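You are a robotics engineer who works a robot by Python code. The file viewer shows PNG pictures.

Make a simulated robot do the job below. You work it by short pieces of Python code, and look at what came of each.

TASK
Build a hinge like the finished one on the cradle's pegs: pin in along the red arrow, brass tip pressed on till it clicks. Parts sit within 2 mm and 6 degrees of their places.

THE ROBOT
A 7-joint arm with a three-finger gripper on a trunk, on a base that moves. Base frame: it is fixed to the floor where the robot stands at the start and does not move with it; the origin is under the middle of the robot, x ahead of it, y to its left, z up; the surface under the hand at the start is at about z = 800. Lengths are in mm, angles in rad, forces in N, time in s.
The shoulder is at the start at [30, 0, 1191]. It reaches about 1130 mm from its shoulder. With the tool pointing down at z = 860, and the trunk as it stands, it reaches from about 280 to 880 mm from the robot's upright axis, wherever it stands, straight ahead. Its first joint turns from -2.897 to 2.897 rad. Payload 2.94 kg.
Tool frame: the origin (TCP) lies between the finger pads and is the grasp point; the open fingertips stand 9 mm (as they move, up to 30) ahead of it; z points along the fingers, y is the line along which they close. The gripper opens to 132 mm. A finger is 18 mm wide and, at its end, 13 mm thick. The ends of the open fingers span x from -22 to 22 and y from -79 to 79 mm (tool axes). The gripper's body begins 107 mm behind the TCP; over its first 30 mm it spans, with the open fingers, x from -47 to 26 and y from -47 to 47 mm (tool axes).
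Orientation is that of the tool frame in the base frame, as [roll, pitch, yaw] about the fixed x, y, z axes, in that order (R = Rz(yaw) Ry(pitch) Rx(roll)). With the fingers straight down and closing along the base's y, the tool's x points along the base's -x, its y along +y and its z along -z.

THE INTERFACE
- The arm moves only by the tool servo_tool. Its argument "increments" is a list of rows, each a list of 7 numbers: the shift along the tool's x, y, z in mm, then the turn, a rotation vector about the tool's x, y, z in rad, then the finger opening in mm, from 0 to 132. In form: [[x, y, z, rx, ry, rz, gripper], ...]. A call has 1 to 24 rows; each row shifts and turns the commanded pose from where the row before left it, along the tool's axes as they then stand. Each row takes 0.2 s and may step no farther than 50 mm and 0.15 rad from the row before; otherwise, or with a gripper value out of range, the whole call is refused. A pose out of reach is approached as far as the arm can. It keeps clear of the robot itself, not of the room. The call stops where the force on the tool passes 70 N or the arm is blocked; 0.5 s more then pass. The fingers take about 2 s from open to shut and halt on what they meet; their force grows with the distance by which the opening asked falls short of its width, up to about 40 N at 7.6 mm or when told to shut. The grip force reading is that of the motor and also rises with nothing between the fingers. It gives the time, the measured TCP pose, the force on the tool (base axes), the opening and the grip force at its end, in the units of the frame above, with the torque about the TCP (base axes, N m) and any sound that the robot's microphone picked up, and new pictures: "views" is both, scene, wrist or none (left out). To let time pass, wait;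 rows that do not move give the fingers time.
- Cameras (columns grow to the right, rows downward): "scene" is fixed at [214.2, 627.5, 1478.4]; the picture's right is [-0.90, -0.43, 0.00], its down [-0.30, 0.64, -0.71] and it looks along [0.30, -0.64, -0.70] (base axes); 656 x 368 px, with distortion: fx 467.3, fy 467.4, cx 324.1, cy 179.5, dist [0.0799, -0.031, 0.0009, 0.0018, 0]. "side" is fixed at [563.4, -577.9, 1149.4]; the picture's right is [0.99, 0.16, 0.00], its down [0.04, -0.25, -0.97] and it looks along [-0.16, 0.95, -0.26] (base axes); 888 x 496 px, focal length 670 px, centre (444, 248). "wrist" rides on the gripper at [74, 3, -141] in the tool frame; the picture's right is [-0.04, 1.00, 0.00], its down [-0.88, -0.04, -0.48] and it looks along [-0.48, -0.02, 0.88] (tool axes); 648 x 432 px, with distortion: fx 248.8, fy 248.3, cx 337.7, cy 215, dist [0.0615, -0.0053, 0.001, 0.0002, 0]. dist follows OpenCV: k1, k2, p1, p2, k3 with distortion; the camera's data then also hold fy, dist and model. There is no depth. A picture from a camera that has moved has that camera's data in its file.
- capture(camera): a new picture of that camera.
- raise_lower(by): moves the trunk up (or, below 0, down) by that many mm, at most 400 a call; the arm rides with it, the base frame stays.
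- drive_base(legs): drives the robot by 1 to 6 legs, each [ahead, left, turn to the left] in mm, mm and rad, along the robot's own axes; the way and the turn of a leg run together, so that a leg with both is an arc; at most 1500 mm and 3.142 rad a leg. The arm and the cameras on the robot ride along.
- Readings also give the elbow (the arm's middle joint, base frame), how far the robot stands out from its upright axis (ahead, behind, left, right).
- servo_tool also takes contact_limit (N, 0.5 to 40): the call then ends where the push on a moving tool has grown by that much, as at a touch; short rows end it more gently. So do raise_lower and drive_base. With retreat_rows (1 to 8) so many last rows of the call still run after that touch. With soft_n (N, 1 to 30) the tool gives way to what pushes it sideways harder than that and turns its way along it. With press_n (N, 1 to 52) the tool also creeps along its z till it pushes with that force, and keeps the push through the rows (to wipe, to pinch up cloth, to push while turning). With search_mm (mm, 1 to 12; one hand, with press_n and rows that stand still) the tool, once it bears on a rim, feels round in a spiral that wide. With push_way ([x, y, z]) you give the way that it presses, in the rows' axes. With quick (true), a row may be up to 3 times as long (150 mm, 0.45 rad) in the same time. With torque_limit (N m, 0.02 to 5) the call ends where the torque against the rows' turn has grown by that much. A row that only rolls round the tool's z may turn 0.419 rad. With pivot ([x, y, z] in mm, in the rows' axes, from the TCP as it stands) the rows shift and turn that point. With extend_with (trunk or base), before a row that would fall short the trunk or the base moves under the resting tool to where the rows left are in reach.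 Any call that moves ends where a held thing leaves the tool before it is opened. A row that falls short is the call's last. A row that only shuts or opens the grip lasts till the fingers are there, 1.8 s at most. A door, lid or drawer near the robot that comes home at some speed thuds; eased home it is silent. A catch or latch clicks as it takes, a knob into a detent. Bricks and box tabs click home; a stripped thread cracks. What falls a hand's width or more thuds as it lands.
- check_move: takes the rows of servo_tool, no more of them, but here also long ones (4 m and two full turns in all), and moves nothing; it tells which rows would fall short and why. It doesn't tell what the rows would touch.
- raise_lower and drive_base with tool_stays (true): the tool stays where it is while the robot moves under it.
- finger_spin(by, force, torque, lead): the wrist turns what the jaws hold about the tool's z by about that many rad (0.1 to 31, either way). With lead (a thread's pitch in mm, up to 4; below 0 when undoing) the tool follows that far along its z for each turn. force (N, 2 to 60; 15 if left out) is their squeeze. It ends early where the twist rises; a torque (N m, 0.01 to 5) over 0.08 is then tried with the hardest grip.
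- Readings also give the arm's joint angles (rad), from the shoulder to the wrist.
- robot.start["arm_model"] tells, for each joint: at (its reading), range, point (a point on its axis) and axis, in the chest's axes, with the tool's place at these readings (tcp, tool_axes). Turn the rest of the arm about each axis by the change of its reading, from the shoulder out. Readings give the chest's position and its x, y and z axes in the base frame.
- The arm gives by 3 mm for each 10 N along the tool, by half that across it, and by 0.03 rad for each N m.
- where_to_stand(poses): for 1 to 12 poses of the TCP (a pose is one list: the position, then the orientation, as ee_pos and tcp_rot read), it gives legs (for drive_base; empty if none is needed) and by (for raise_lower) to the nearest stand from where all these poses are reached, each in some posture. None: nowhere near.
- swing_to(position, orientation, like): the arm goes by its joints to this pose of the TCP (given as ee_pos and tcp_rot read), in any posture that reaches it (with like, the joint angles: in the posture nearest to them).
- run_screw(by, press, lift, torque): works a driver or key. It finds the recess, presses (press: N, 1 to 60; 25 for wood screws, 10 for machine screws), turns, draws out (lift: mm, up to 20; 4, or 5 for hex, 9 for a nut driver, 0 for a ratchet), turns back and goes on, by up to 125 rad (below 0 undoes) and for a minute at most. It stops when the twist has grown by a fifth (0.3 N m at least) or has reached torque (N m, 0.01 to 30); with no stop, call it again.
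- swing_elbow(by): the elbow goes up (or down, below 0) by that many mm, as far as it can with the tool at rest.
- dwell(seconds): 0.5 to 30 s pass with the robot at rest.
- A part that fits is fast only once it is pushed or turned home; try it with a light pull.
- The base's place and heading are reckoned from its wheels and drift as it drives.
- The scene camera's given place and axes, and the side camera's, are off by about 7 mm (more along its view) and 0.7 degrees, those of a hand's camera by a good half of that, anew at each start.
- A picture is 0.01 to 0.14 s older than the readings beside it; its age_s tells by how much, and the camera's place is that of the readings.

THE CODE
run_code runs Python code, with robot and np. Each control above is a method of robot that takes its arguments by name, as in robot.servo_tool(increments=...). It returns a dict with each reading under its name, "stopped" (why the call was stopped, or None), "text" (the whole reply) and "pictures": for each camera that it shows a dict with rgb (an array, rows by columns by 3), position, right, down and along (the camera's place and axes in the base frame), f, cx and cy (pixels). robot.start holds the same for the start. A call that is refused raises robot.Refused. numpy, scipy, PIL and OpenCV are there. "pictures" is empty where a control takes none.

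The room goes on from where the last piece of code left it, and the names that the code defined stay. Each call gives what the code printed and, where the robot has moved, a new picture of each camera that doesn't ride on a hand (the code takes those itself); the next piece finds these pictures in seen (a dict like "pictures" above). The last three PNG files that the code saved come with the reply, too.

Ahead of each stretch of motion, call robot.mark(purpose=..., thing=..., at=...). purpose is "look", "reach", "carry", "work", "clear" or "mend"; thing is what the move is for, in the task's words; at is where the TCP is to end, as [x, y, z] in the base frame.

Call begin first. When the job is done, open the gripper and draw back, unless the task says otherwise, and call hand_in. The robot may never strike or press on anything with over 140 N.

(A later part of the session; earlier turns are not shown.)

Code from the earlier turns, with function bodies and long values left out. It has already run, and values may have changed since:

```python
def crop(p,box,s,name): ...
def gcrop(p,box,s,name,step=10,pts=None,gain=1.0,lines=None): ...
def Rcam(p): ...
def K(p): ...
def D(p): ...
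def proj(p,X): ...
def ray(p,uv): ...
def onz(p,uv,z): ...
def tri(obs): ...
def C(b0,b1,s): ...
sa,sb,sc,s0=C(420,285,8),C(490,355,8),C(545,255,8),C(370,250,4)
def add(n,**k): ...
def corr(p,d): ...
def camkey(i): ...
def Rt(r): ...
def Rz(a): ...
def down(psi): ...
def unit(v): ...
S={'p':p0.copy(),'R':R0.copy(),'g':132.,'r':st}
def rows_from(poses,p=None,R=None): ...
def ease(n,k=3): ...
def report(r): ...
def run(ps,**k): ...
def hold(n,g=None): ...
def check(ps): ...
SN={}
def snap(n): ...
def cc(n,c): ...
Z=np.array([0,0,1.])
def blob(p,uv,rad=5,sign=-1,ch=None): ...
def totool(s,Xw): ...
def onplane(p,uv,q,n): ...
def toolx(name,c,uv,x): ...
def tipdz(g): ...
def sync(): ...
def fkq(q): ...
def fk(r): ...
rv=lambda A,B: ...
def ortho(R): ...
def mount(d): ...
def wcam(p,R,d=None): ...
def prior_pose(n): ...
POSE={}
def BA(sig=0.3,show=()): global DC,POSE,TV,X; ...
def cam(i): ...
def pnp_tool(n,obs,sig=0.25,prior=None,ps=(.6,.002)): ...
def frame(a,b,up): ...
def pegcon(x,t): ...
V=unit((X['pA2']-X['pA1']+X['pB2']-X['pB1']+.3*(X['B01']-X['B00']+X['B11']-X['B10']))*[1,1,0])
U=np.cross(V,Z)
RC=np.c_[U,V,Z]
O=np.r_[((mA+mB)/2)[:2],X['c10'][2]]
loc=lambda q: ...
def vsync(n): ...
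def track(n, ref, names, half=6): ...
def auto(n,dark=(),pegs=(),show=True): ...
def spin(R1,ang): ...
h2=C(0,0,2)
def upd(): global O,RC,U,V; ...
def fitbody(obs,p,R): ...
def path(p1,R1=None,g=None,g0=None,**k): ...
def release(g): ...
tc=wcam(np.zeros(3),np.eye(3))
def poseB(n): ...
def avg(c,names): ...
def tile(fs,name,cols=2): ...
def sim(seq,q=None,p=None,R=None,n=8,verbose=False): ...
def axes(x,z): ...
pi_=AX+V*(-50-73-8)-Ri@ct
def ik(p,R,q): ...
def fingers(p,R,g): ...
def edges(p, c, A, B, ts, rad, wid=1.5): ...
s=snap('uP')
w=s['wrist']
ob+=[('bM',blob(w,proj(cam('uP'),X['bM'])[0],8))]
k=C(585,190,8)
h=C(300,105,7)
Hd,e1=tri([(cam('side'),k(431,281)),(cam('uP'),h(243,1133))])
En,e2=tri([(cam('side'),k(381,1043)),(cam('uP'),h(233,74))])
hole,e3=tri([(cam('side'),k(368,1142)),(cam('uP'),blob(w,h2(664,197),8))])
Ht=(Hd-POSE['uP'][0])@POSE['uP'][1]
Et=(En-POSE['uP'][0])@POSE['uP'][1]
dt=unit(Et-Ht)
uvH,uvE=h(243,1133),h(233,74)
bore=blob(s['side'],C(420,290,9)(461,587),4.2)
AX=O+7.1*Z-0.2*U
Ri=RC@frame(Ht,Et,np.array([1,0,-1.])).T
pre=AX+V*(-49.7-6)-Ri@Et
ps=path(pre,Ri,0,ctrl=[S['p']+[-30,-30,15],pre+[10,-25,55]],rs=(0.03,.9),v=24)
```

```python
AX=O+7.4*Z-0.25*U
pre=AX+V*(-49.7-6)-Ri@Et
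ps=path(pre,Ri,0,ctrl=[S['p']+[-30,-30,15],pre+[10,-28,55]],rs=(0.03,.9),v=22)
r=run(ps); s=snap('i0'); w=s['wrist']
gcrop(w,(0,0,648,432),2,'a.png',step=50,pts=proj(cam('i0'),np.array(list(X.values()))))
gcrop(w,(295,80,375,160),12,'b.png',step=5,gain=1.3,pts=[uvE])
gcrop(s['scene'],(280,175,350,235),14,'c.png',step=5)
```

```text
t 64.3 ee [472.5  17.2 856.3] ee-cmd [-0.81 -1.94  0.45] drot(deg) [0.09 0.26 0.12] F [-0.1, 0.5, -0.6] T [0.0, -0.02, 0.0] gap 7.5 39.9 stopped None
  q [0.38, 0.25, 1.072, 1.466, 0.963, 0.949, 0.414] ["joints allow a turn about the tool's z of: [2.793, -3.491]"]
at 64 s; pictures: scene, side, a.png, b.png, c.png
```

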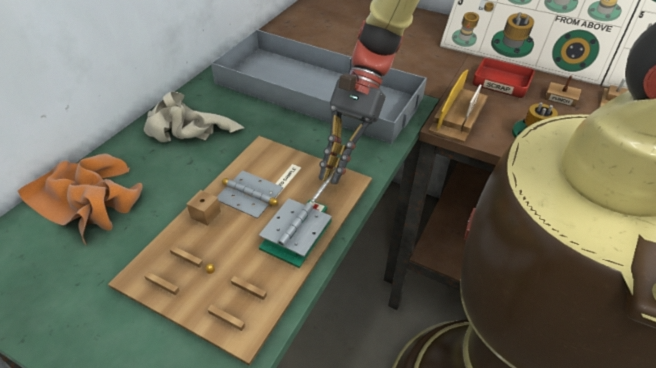

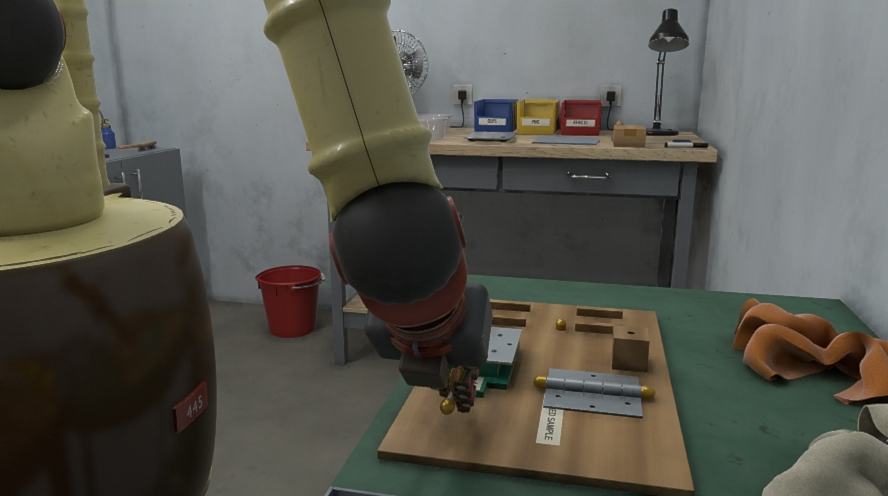

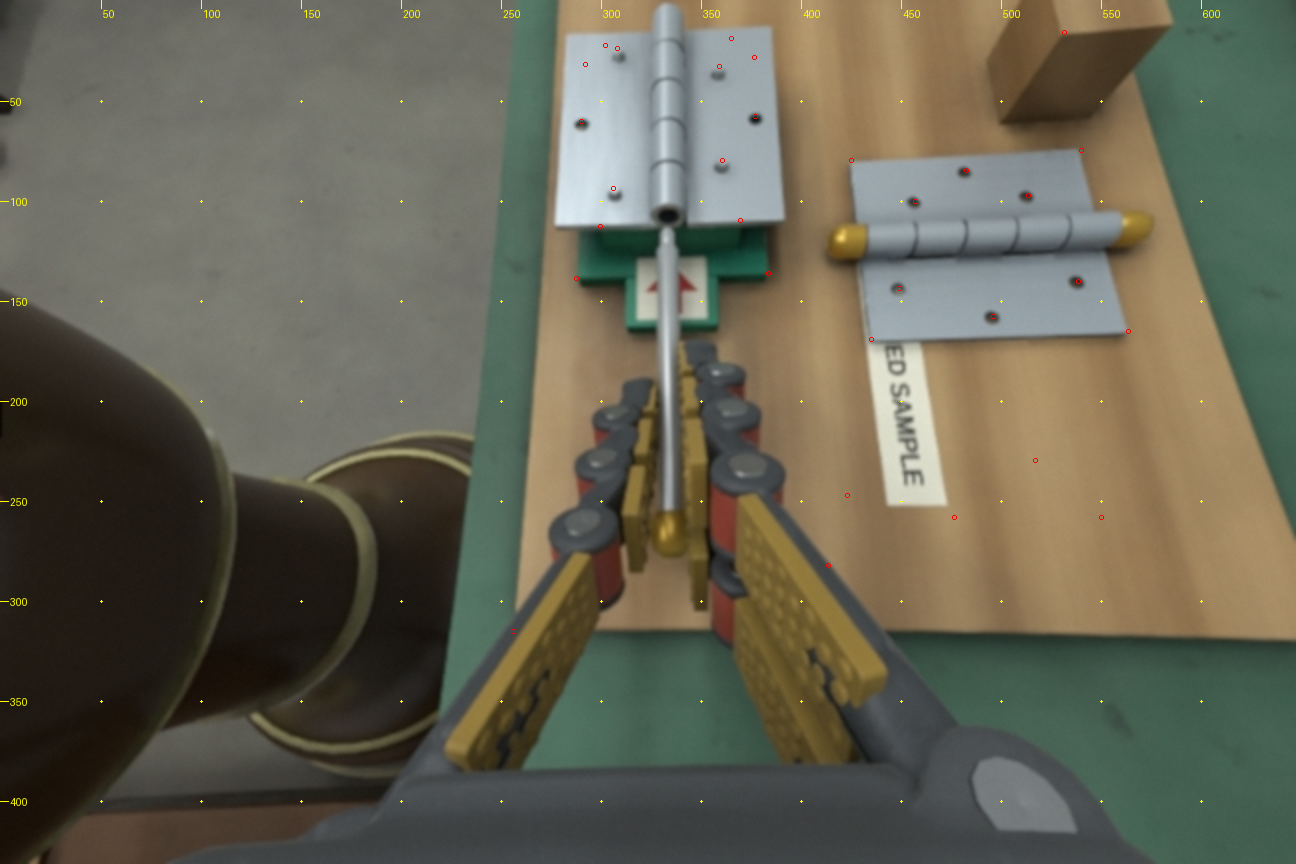

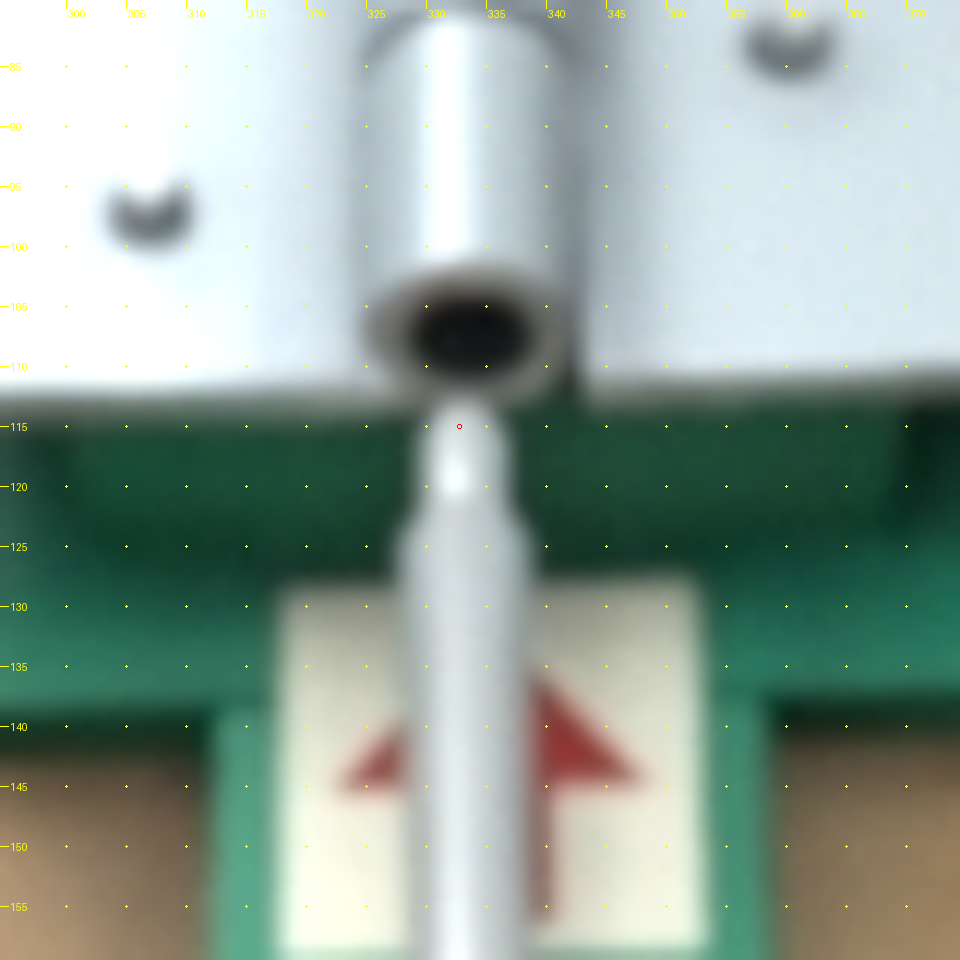

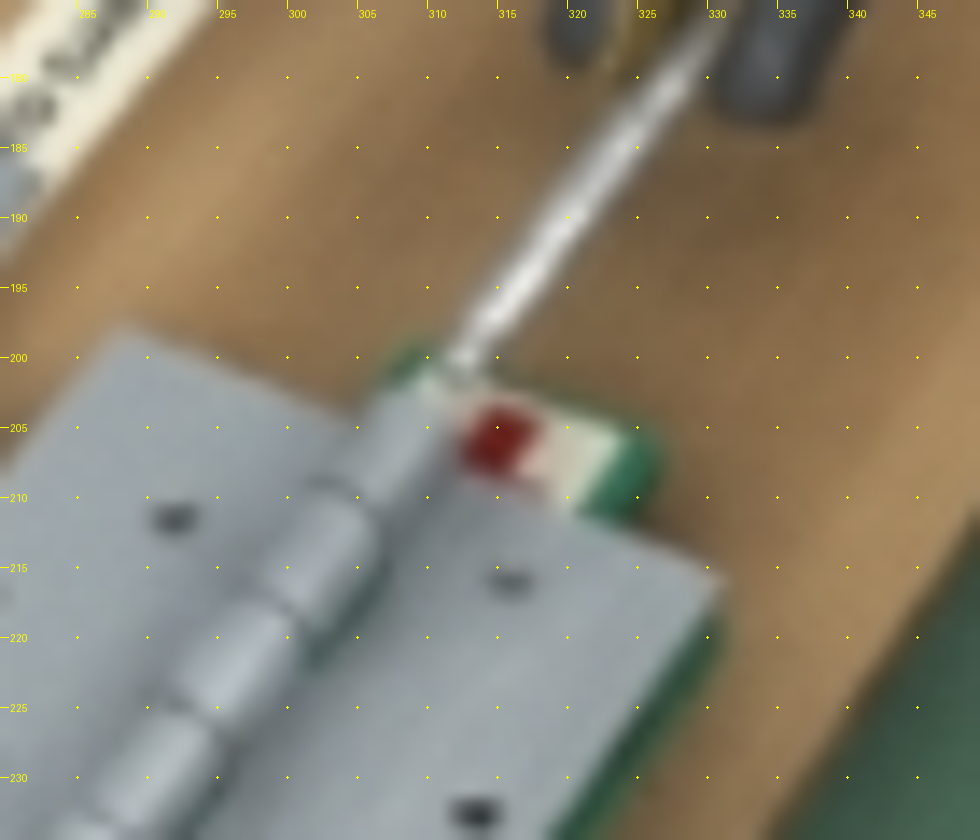

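```python
def poseI(n,dark=('f2','f3','f4','f5','f6','aM','bM')):
    w=SN[n]['wrist']; POSE.pop(n,None)
    ob=[(k,blob(w,proj(cam(n),X[k])[0],6.5)) for k in dark]; pnp_tool(n,ob,sig=.2,ps=(.8,.003)); return POSE[n]
p,R=poseI('i0'); print('end',loc(p+R@Et),'head',loc(p+R@Ht))
h=C(295,80,12)
print('bore on V',loc(onplane(cam('i0'),h(469,336),O-49.7*V,V)))
b,e=tri([(cam('i0'),h(469,336)),(cam('side'),C(420,290,9)(461,587))]); print('bore tri',loc(b),e)
gcrop(s['side'],(430,390,465,425),16,'t1.png',step=5,gain=1.5,pts=proj(cam('side'),p+R@Ht))
gcrop(w,(317,248,352,283),16,'t2.png',step=5,gain=1.2,pts=[uvH])
gcrop(SN['uP']['wrist'],(317,248,352,283),16,'t3.png',step=5,gain=1.4,pts=[uvH])
gcrop(s['scene'],(298,175,333,210),16,'t4.png',step=5,pts=proj(cam('scene'),[p+R@(Et-dt*d) for d in(0,10,20,30,40,50)]+[AX+V*v for v in(-50,-40)]))
tile(['t1.png','t2.png','t3.png','t4.png'],'a.png')
```

```text
pose i0 [472.72  16.96 857.51] -cmd [-0.59 -2.18  1.67] [0.18 0.26 0.12] -read [ 0.22 -0.24  1.21] res [-0.   0.  -0.1 -0.1  0.1 -0.   0.2  0.2 -0.   0.2  0.   0.  -0.2 -0.2]
end [ -0.95 -57.87   9.32] head [  -0.71 -173.4     8.98]
bore on V [ -0.37 -49.7    7.78]
bore tri [ -0.34 -49.59   7.67] [ 0.05 -0.02 -0.07  0.01]
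at 64 s; pictures: a.png
```

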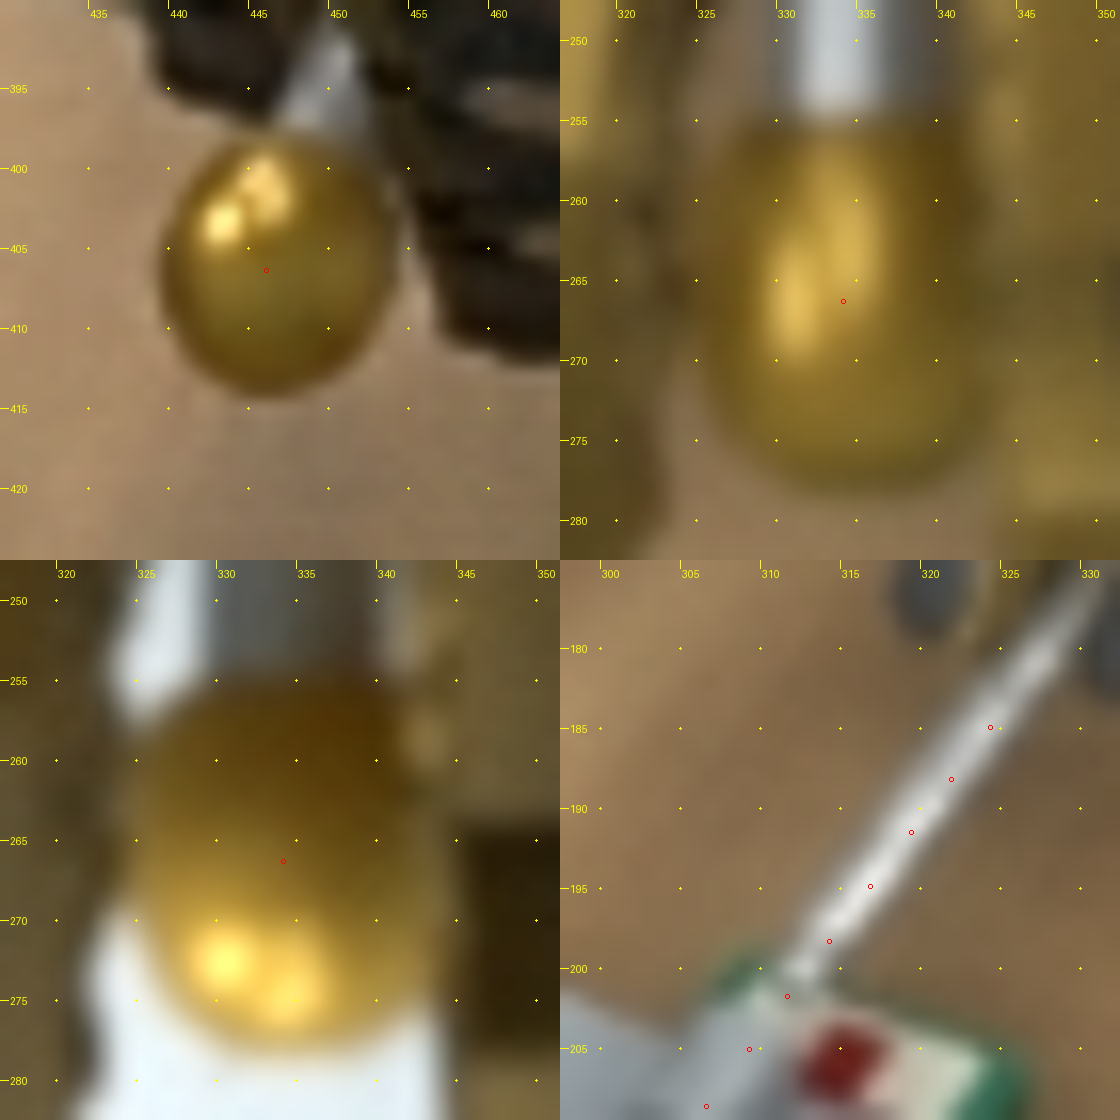

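```python
Et=Et+[0,.25,0]; Ht=Ht+[0,.35,0]; dt=unit(Et-Ht); AX=O+7.6*Z-0.33*U
Ri=RC@frame(Ht,Et,np.array([1,0,-1.])).T
vsync('i0')
tgt=lambda v:AX+V*v-Ri@Et
robot.mark(purpose='work',thing='hinge pin',at=tgt(-2).tolist())
r=run(path(tgt(-46),Ri,0,ctrl=[tgt(-56),tgt(-54)],rs=(0,.4),v=3,k=1),contact_limit=4); s=snap('i1')
p,R=poseI('i1'); print('end',loc(p+R@Et),'head',loc(p+R@Ht))
gcrop(s['wrist'],(275,60,395,170),8,'b.png',step=5,gain=1.1,pts=[uvE])
```

```text
t 65.8 ee [474.2  29.  854.7] ee-cmd [ 0.72  0.16 -1.35] drot(deg) [-0.1  -0.06 -0.04] F [0.0, 0.4, -0.5] T [0.01, -0.02, 0.0] gap 7.5 40.0 stopped None
  q [0.356, 0.239, 1.082, 1.475, 0.995, 0.932, 0.408] ["joints allow a turn about the tool's z of: [2.793, -3.491]"]
pose i1 [474.2   29.   855.84] -cmd [ 0.73  0.15 -0.21] [ 0.01 -0.02 -0.13] -read [ 0.   -0.    1.14] res [ 0.1  0.  -0.1 -0.1 -0.  -0.   0.1  0.2  0.1  0.1  0.  -0.  -0.1 -0.1]
end [  0.59 -45.8    7.42] head [   0.33 -161.33    7.39]
at 66 s; pictures: scene, side, b.png
```

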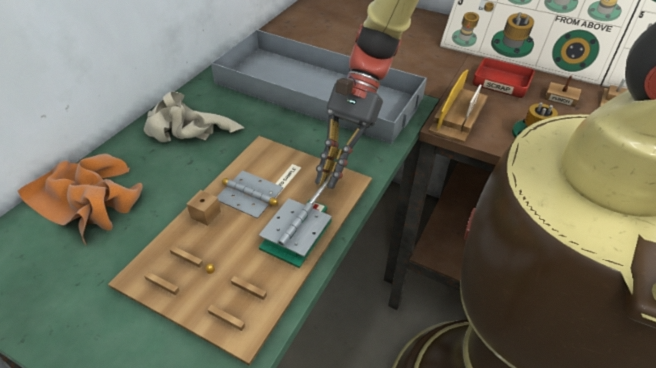

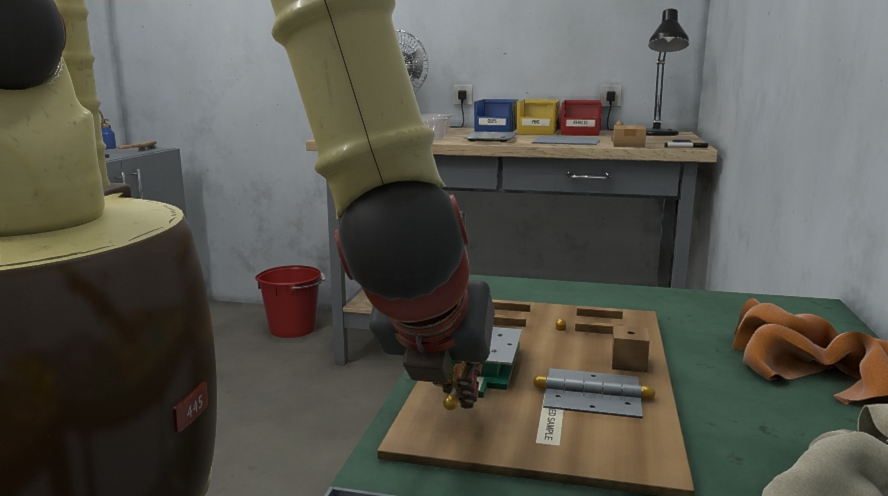

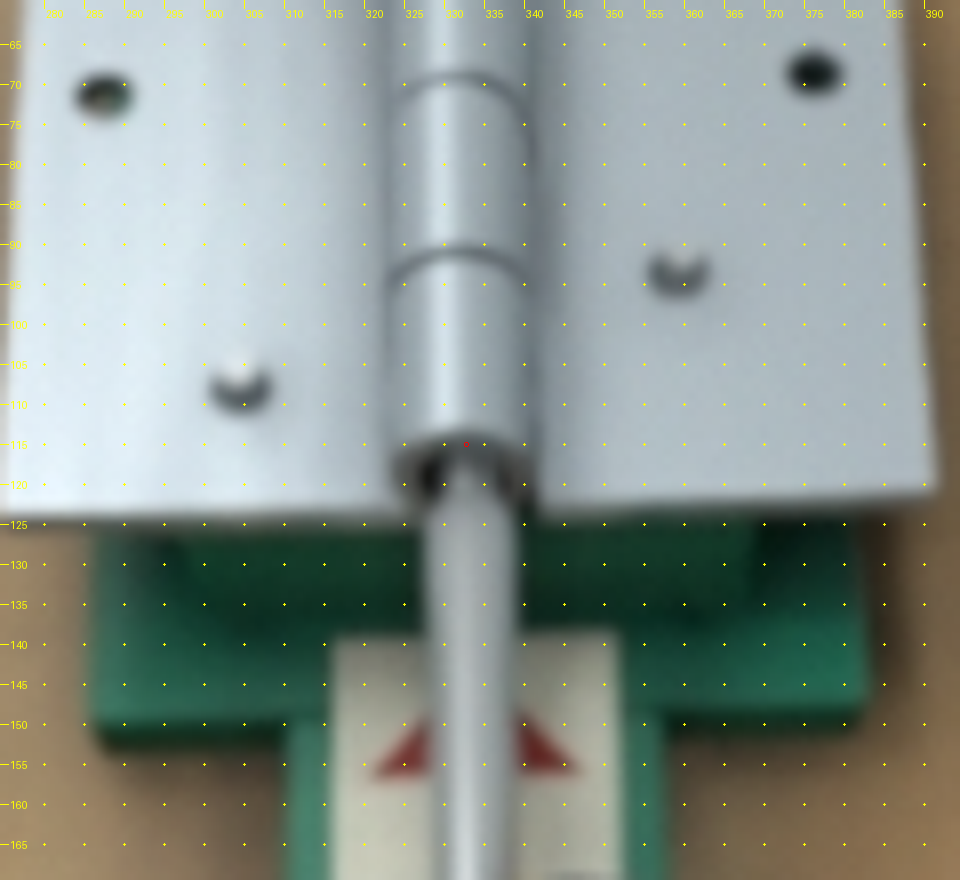

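```python
vsync('i1'); off=0.3*U
r=run(path(tgt(1)+off,Ri,0,ctrl=[tgt(-44)+off]*3,rs=(0,.15),v=4,k=2),contact_limit=8); s=snap('i2')
p,R=poseI('i2'); print('end',loc(p+R@Et),'head',loc(p+R@Ht))
gcrop(s['wrist'],(255,40,415,290),5,'b.png',gain=1.1)
```

```text
t 68.8 ee [477.1  75.8 855.8] ee-cmd [ 0.54  0.06 -0.25] drot(deg) [-0.15 -0.06  0.07] F [-0.1, -0.2, -0.9] T [-0.02, 0.02, -0.04] gap 7.5 39.8 stopped None
  q [0.255, 0.215, 1.101, 1.497, 1.089, 0.894, 0.41] ["joints allow a turn about the tool's z of: [2.793, -3.665]"]
pose i2 [476.43  77.03 855.86] -cmd [-0.13  1.28 -0.18] [-0.04 -0.03 -0.06] -read [-0.67  1.23  0.06] res [-0.  -0.  -0.1 -0.2  0.1  0.   0.2  0.2  0.1  0.1  0.  -0.1 -0.3 -0.1]
end [-0.13  2.26  7.36] head [  -0.26 -113.27    7.44]
at 69 s; pictures: scene, side, b.png
```

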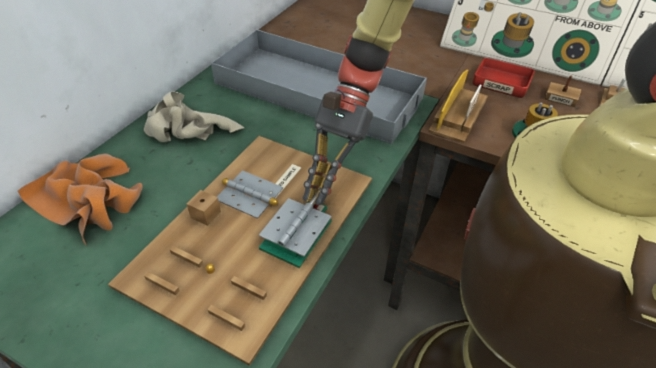

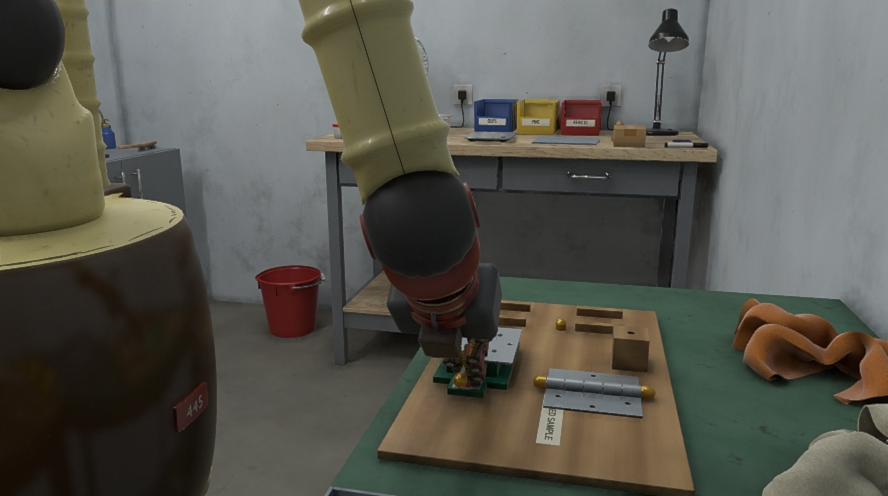

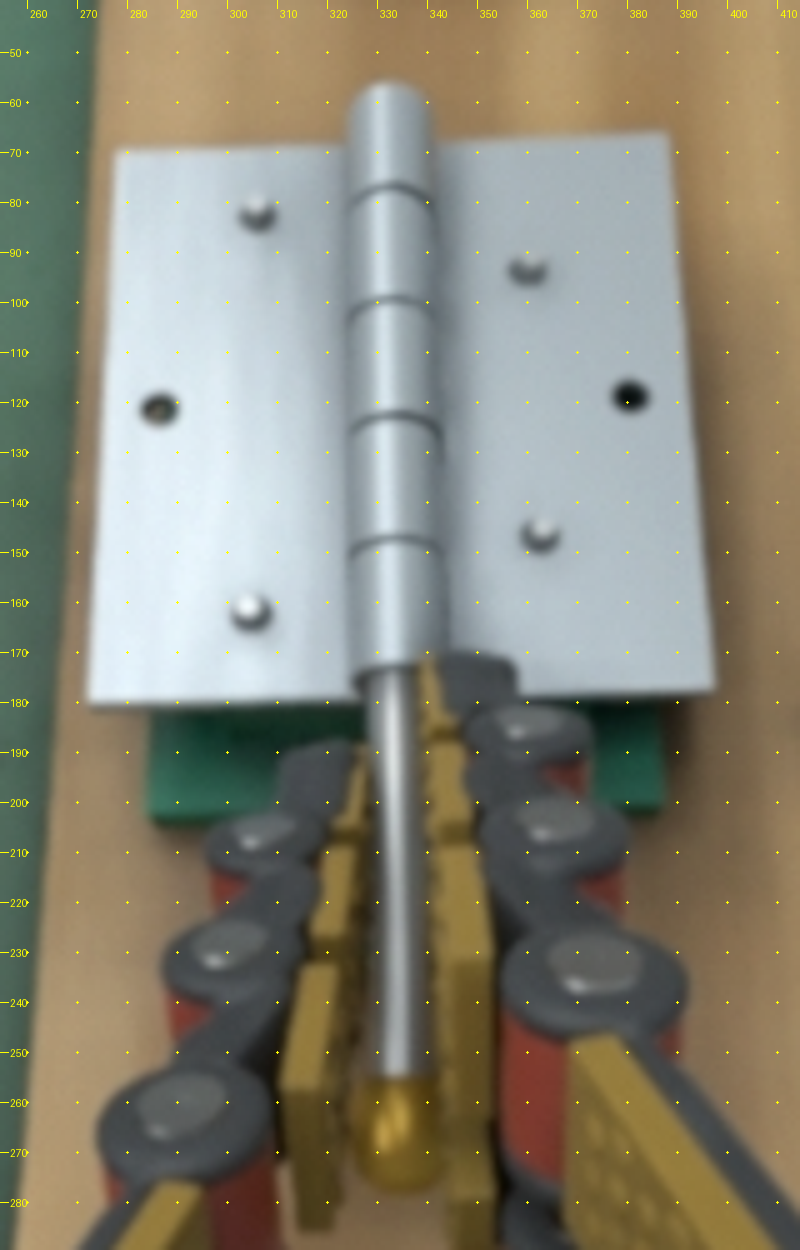

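```python
vsync('i2')
hg=np.array([-6.3,0,24.]); Rh=axes(V+Z,V-Z)
q=O+RC@np.array([-.25,-113.3,7.0])-Rh@hg
robot.mark(purpose='reach',thing='hinge pin head',at=q.tolist())
release(24)
r=run(path(q,Rh,24,ctrl=[S['p']-4*V+5*Z],v=12,k=2)); s=snap('i3')
p,R=poseI('i3'); print(loc(p+R@hg))
gcrop(s['wrist'],(295,110,375,240),9,'a.png',gain=1.2,pts=proj(tc,[hg]))
gcrop(s['side'],(430,355,490,410),14,'b.png',step=5,gain=1.5,pts=proj(cam('side'),p+R@hg))
gcrop(s['scene'],(298,175,343,220),16,'c.png',step=5,pts=proj(cam('scene'),p+R@hg))
```

```text
t 69.8 ee [477.2  75.5 856.3] ee-cmd [ 0.77 -1.53  0.44] drot(deg) [-0.05  0.05  0.04] F [-0.2, 0.1, -0.4] T [0.0, 0.02, -0.01] gap 24.2 0.1 stopped None
  q [0.255, 0.215, 1.101, 1.497, 1.087, 0.895, 0.414] ['mean force: [0.19, 0.04, -0.23]', "joints allow a turn about the tool's z of: [2.793, -3.665]"]
t 71.2 ee [472.7  33.4 864.4] ee-cmd [-0.79 -1.47  0.93] drot(deg) [-0.08  0.07  0.03] F [0.0, -0.3, 0.5] T [0.0, -0.04, -0.03] gap 24.2 0.0 stopped None
  q [0.349, 0.22, 1.073, 1.499, 1.007, 0.932, 0.415] ["joints allow a turn about the tool's z of: [2.793, -3.665]"]
pose i3 [473.2   33.74 864.51] -cmd [-0.29 -1.14  1.04] [ 0.03  0.06 -0.12] -read [0.5  0.34 0.11] res [-0.1  0.  -0.1 -0.2  0.1 -0.   0.2  0.2  0.   0.1  0.1 -0.1 -0.2 -0. ]
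[  -0.47 -114.44    8.05]
at 71 s; pictures: scene, side, a.png, b.png, c.png
```

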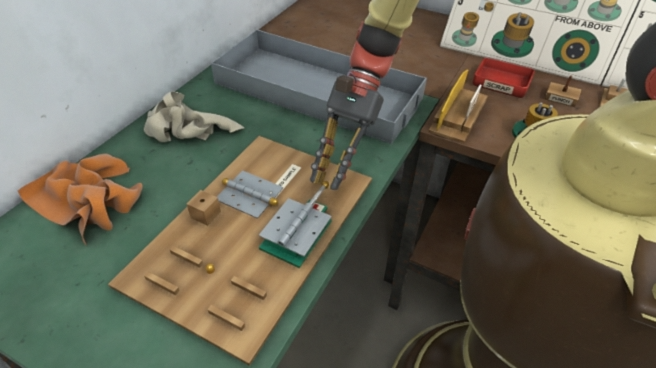

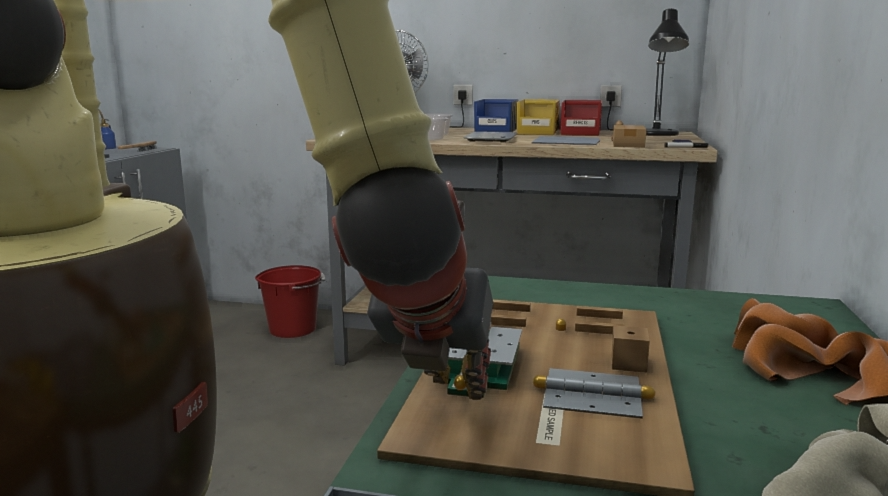

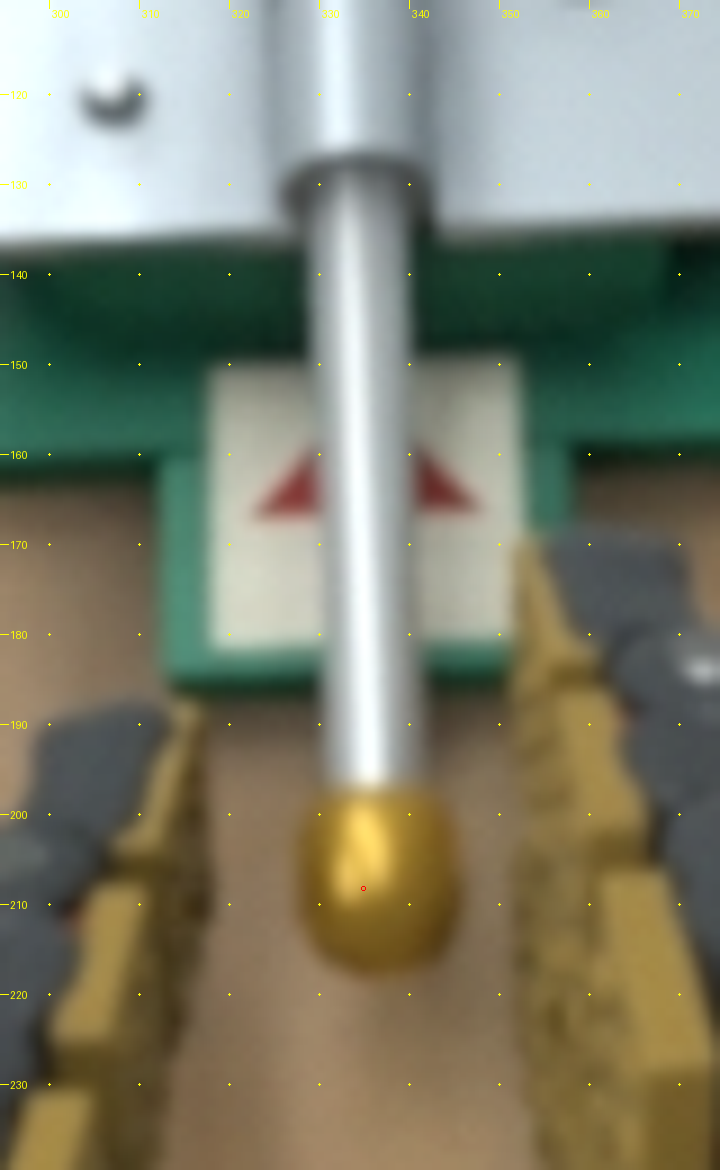

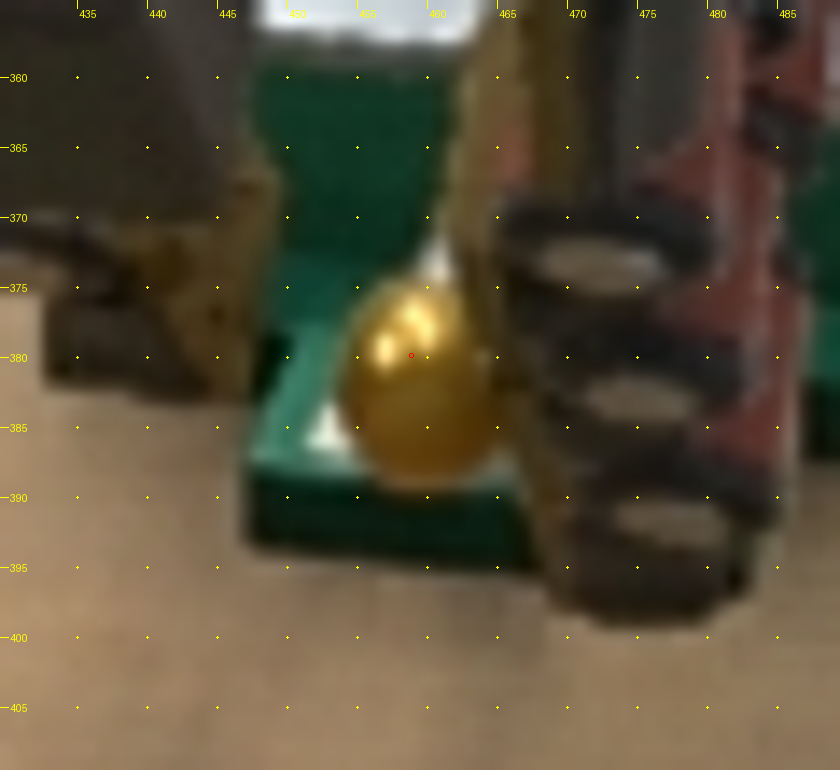

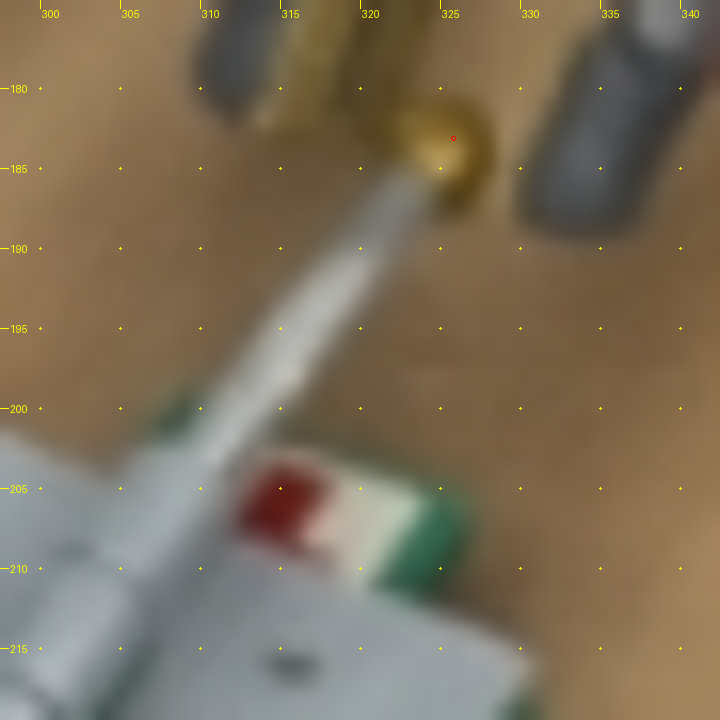

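```python
b,e=tri([(cam('i3'),C(295,110,9)(380,882)),(cam('side'),C(430,355,14)(431,383)),(cam('scene'),C(298,175,16)(432,158))]); print(loc(b),e)
assert np.linalg.norm(loc(b)-[0,-113.3,6.5])<2.5
vsync('i3'); q=b-0.5*U+0.3*Z-Rh@hg
r=run([(q,Rh,20),(q,Rh,20),(q,Rh,7)]); s=snap('i4')
p,R=poseI('i4'); print(loc(p+R@hg))
gcrop(s['wrist'],(295,110,375,240),7,'a.png',gain=1.2,pts=proj(tc,[hg]))
assert 11.5<r['finger_gap']<15.5
vsync('i4'); th=lambda v:O+RC@np.array([-.15,v,7.3])-Rh@hg
robot.mark(purpose='work',thing='hinge pin',at=th(-57).tolist())
r=run(path(th(-62),Rh,7,ctrl=[th(-108)]*2,v=4.5,k=2),contact_limit=8); s=snap('i5')
p,R=poseI('i5'); print(loc(p+R@hg))
gcrop(s['wrist'],(255,40,415,240),6,'b.png',gain=1.1,pts=proj(tc,[hg]))
```

```text
[   0.81 -112.97    5.28] [ 0.04 -0.04  0.13  0.    0.37  0.05]
t 73.3 ee [474.4  35.2 860.9] ee-cmd [ 0.33  0.03 -1.15] drot(deg) [0.1  0.14 0.28] F [-0.9, 0.5, 0.7] T [0.03, -0.02, 0.07] gap 14.0 23.8 stopped None
  q [0.344, 0.229, 1.073, 1.492, 1.007, 0.932, 0.414] ['mean force: [-0.09, 0.02, 0.13]', "joints allow a turn about the tool's z of: [2.793, -3.665]"]
pose i4 [473.89  35.58 861.91] -cmd [-0.18  0.42 -0.14] [0.08 0.1  0.22] -read [-0.51  0.38  1.01] res [ 0.  -0.1 -0.1 -0.2  0.1  0.1  0.2  0.1  0.1  0.2 -0.  -0.1 -0.3 -0.1]
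[   0.03 -112.54    5.46]
t 76.2 ee [477.   85.8 862. ] ee-cmd [ 0.38 -0.28 -1.77] drot(deg) [0.1  0.14 0.28] F [-0.2, 0.0, 1.8] T [0.0, -0.01, 0.03] gap 14.0 23.8 stopped None
  q [0.236, 0.201, 1.093, 1.515, 1.107, 0.894, 0.421] ["joints allow a turn about the tool's z of: [2.793, -3.665]"]
pose i5 [476.62  85.97 862.76] -cmd [-0.01 -0.11 -1.01] [0.04 0.01 0.19] -read [-0.38  0.17  0.76] res [-0.  -0.1 -0.1 -0.2  0.2  0.1  0.3  0.2  0.1  0.2  0.   0.  -0.7 -0.2]
[ -0.19 -62.1    6.3 ]
at 76 s; pictures: scene, side, a.png, b.png
```

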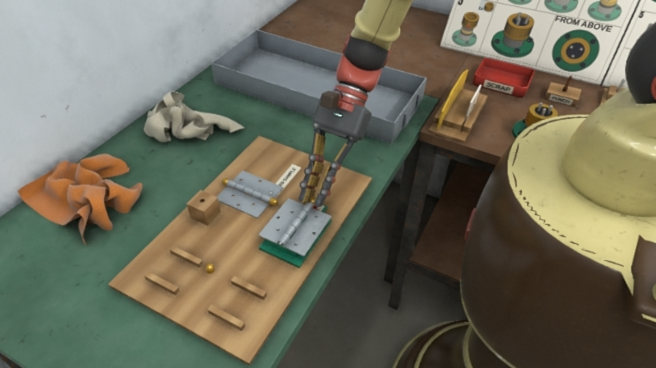

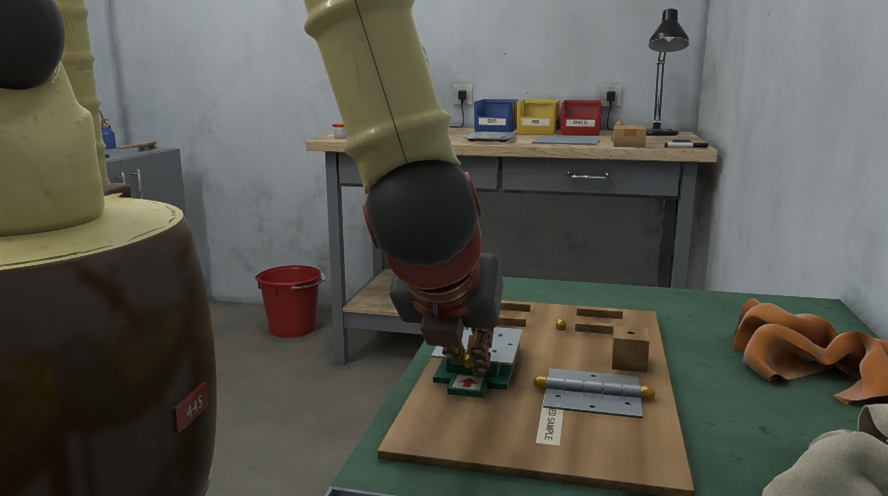

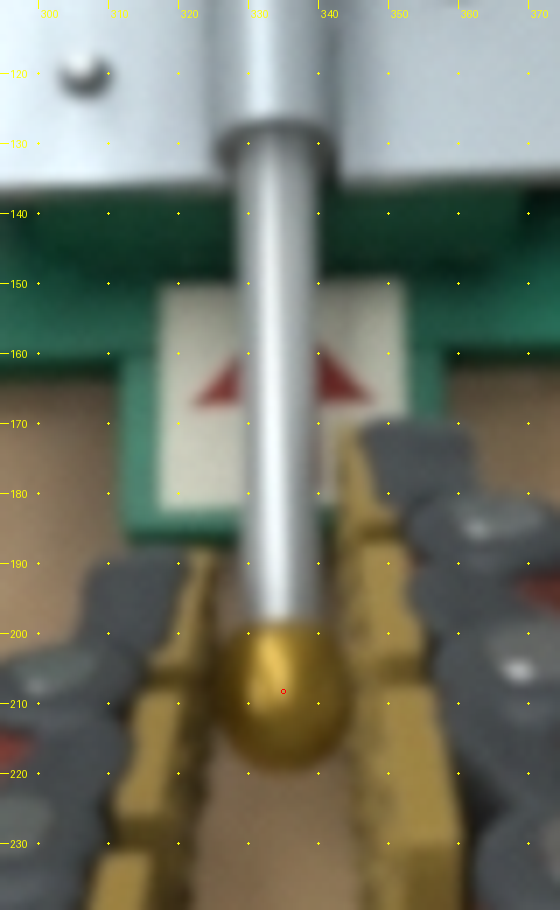

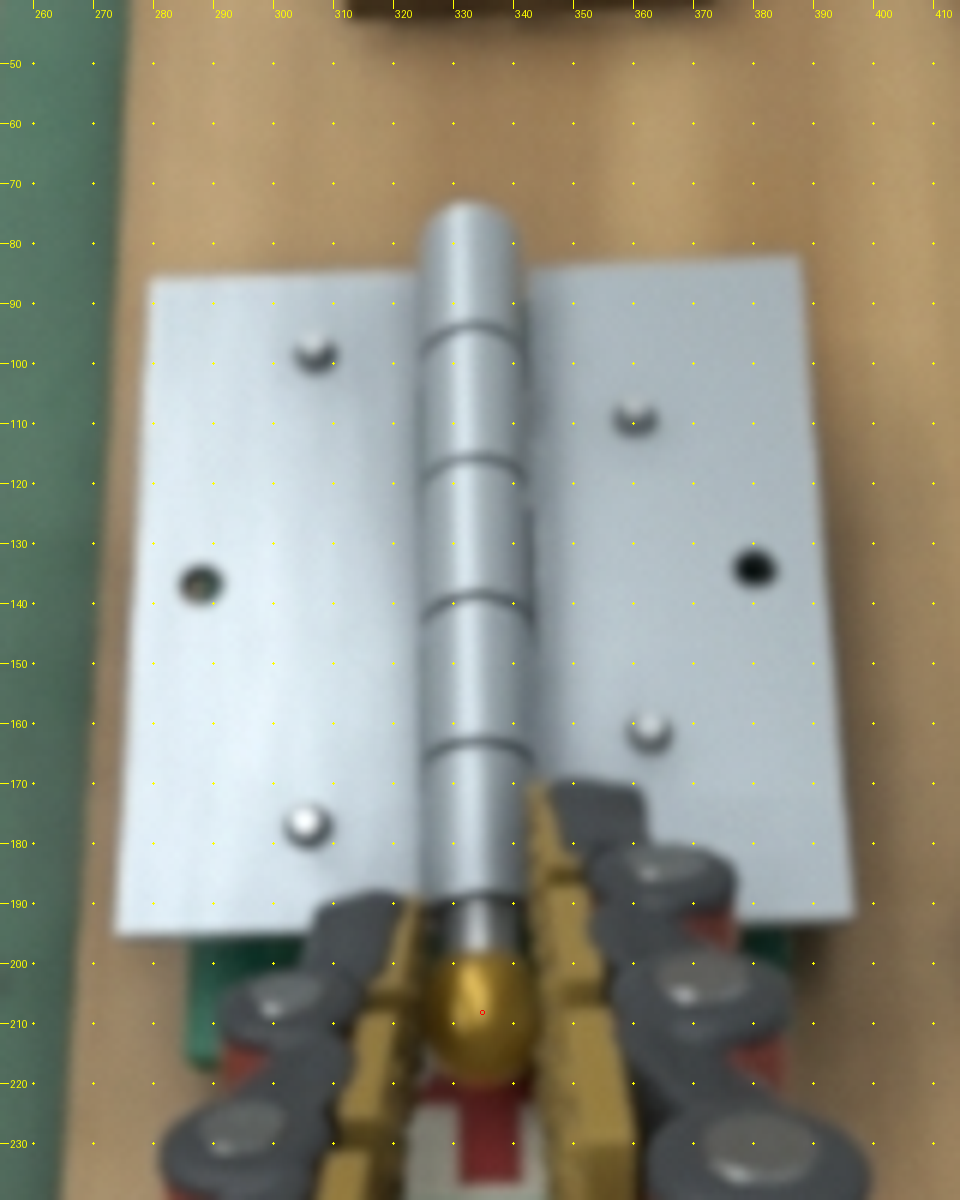

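```python
vsync('i5')
r=run(path(S['p']+8.5*V+0.3*Z,g=4,g0=4,v=1.0,k=1),contact_limit=14); s=snap('i6')
p,R=poseI('i6'); print(loc(p+R@hg))
gcrop(s['wrist'],(255,40,415,240),6,'b.png',gain=1.1,pts=proj(tc,[hg]))
```

```text
t 78.2 ee [476.9  91.7 862.7] ee-cmd [-0.22 -2.75 -0.36] drot(deg) [-0.7  -0.08  0.08] F [0.0, -6.4, -0.7] T [-0.17, -0.03, -0.01] gap 13.5 39.6 stopped None
  q [0.216, 0.187, 1.094, 1.527, 1.121, 0.874, 0.424] ["joints allow a turn about the tool's z of: [2.793, -3.665]"]
pose i6 [476.7   93.08 863.69] -cmd [-0.41 -1.37  0.63] [-0.67 -0.16 -0.06] -read [-0.2   1.38  0.99] res [ 0.   0.  -0.1 -0.3  0.1 -0.   0.2  0.2  0.1  0.2  0.1 -0.  -0.5 -0.2]
[ -0.44 -55.24   7.09]
at 78 s; pictures: scene, side, b.png
```

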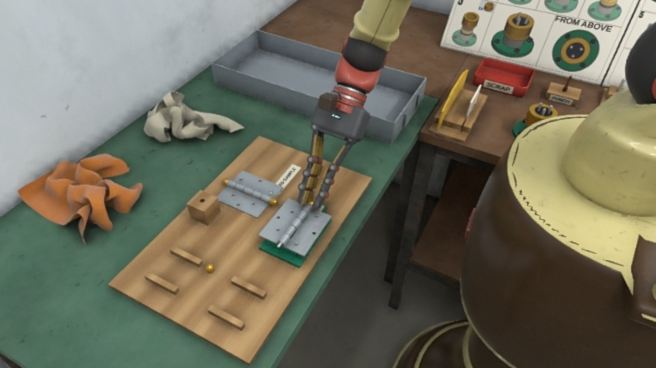

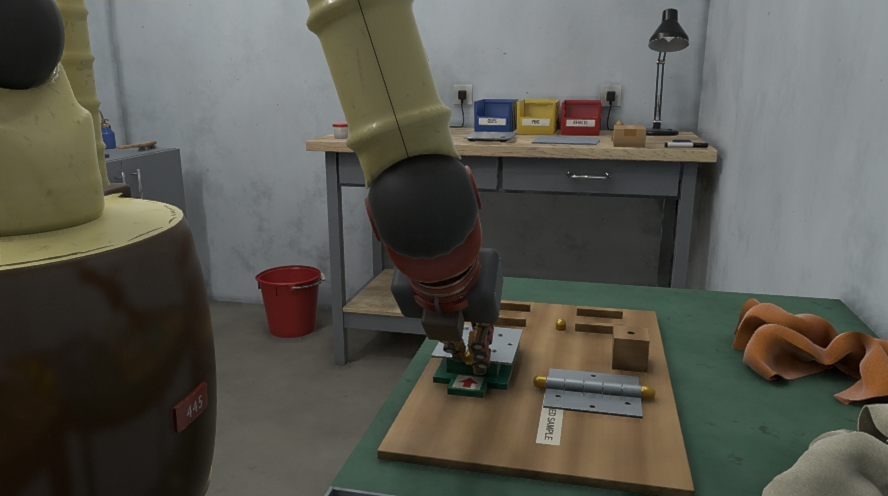

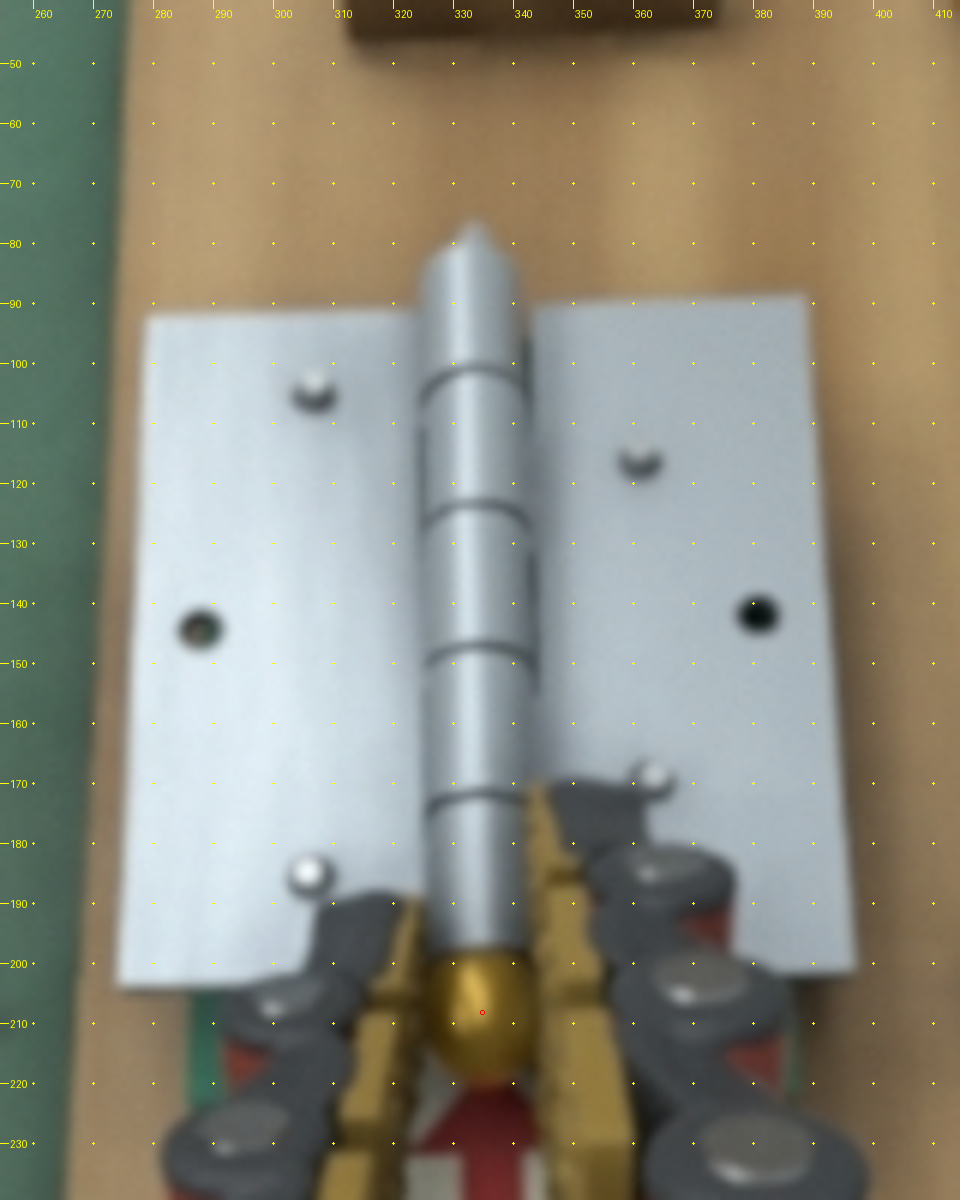

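```python
r=run(path(S['p']+4.0*V-0.6*Z,g=4,v=0.8,k=1),contact_limit=15); s=snap('i7')
p,R=poseI('i7'); print(loc(p+R@hg))
gcrop(s['wrist'],(255,60,415,240),5,'t2.png',gain=1.1,pts=proj(tc,[hg]))
gcrop(SN['i6']['wrist'],(255,60,415,240),5,'t1.png',gain=1.1,pts=proj(tc,[hg])); tile(['t1.png','t2.png'],'a.png')
for j,n in enumerate(['i5','i6','i7']): gcrop(SN[n]['scene'],(268,228,298,258),18,f't{j}.png',step=5)
tile(['t0.png','t1.png','t2.png'],'b.png',3)
```

```text
t 79.6 ee [477.3  96.  863.5] ee-cmd [-0.05 -2.45  1.04] drot(deg) [-0.7  -0.12  0.27] F [-1.8, -7.8, 2.0] T [-0.14, 0.05, 0.04] gap 13.5 40.1 stopped None
  q [0.206, 0.187, 1.094, 1.527, 1.126, 0.873, 0.426] ["joints allow a turn about the tool's z of: [2.793, -3.665]"]
pose i7 [477.3   94.38 861.52] -cmd [-0.05 -4.07 -0.94] [-0.   -0.55  0.79] -read [ 0.   -1.62 -1.98] res [-0.3 -0.2 -0.1  0.1  0.3 -0.3  0.1 -0.6  0.2  0.2 -0.3  0.2  0.2  1.1]
[  0.03 -53.65   5.06]
at 80 s; pictures: scene, side, a.png, b.png
```

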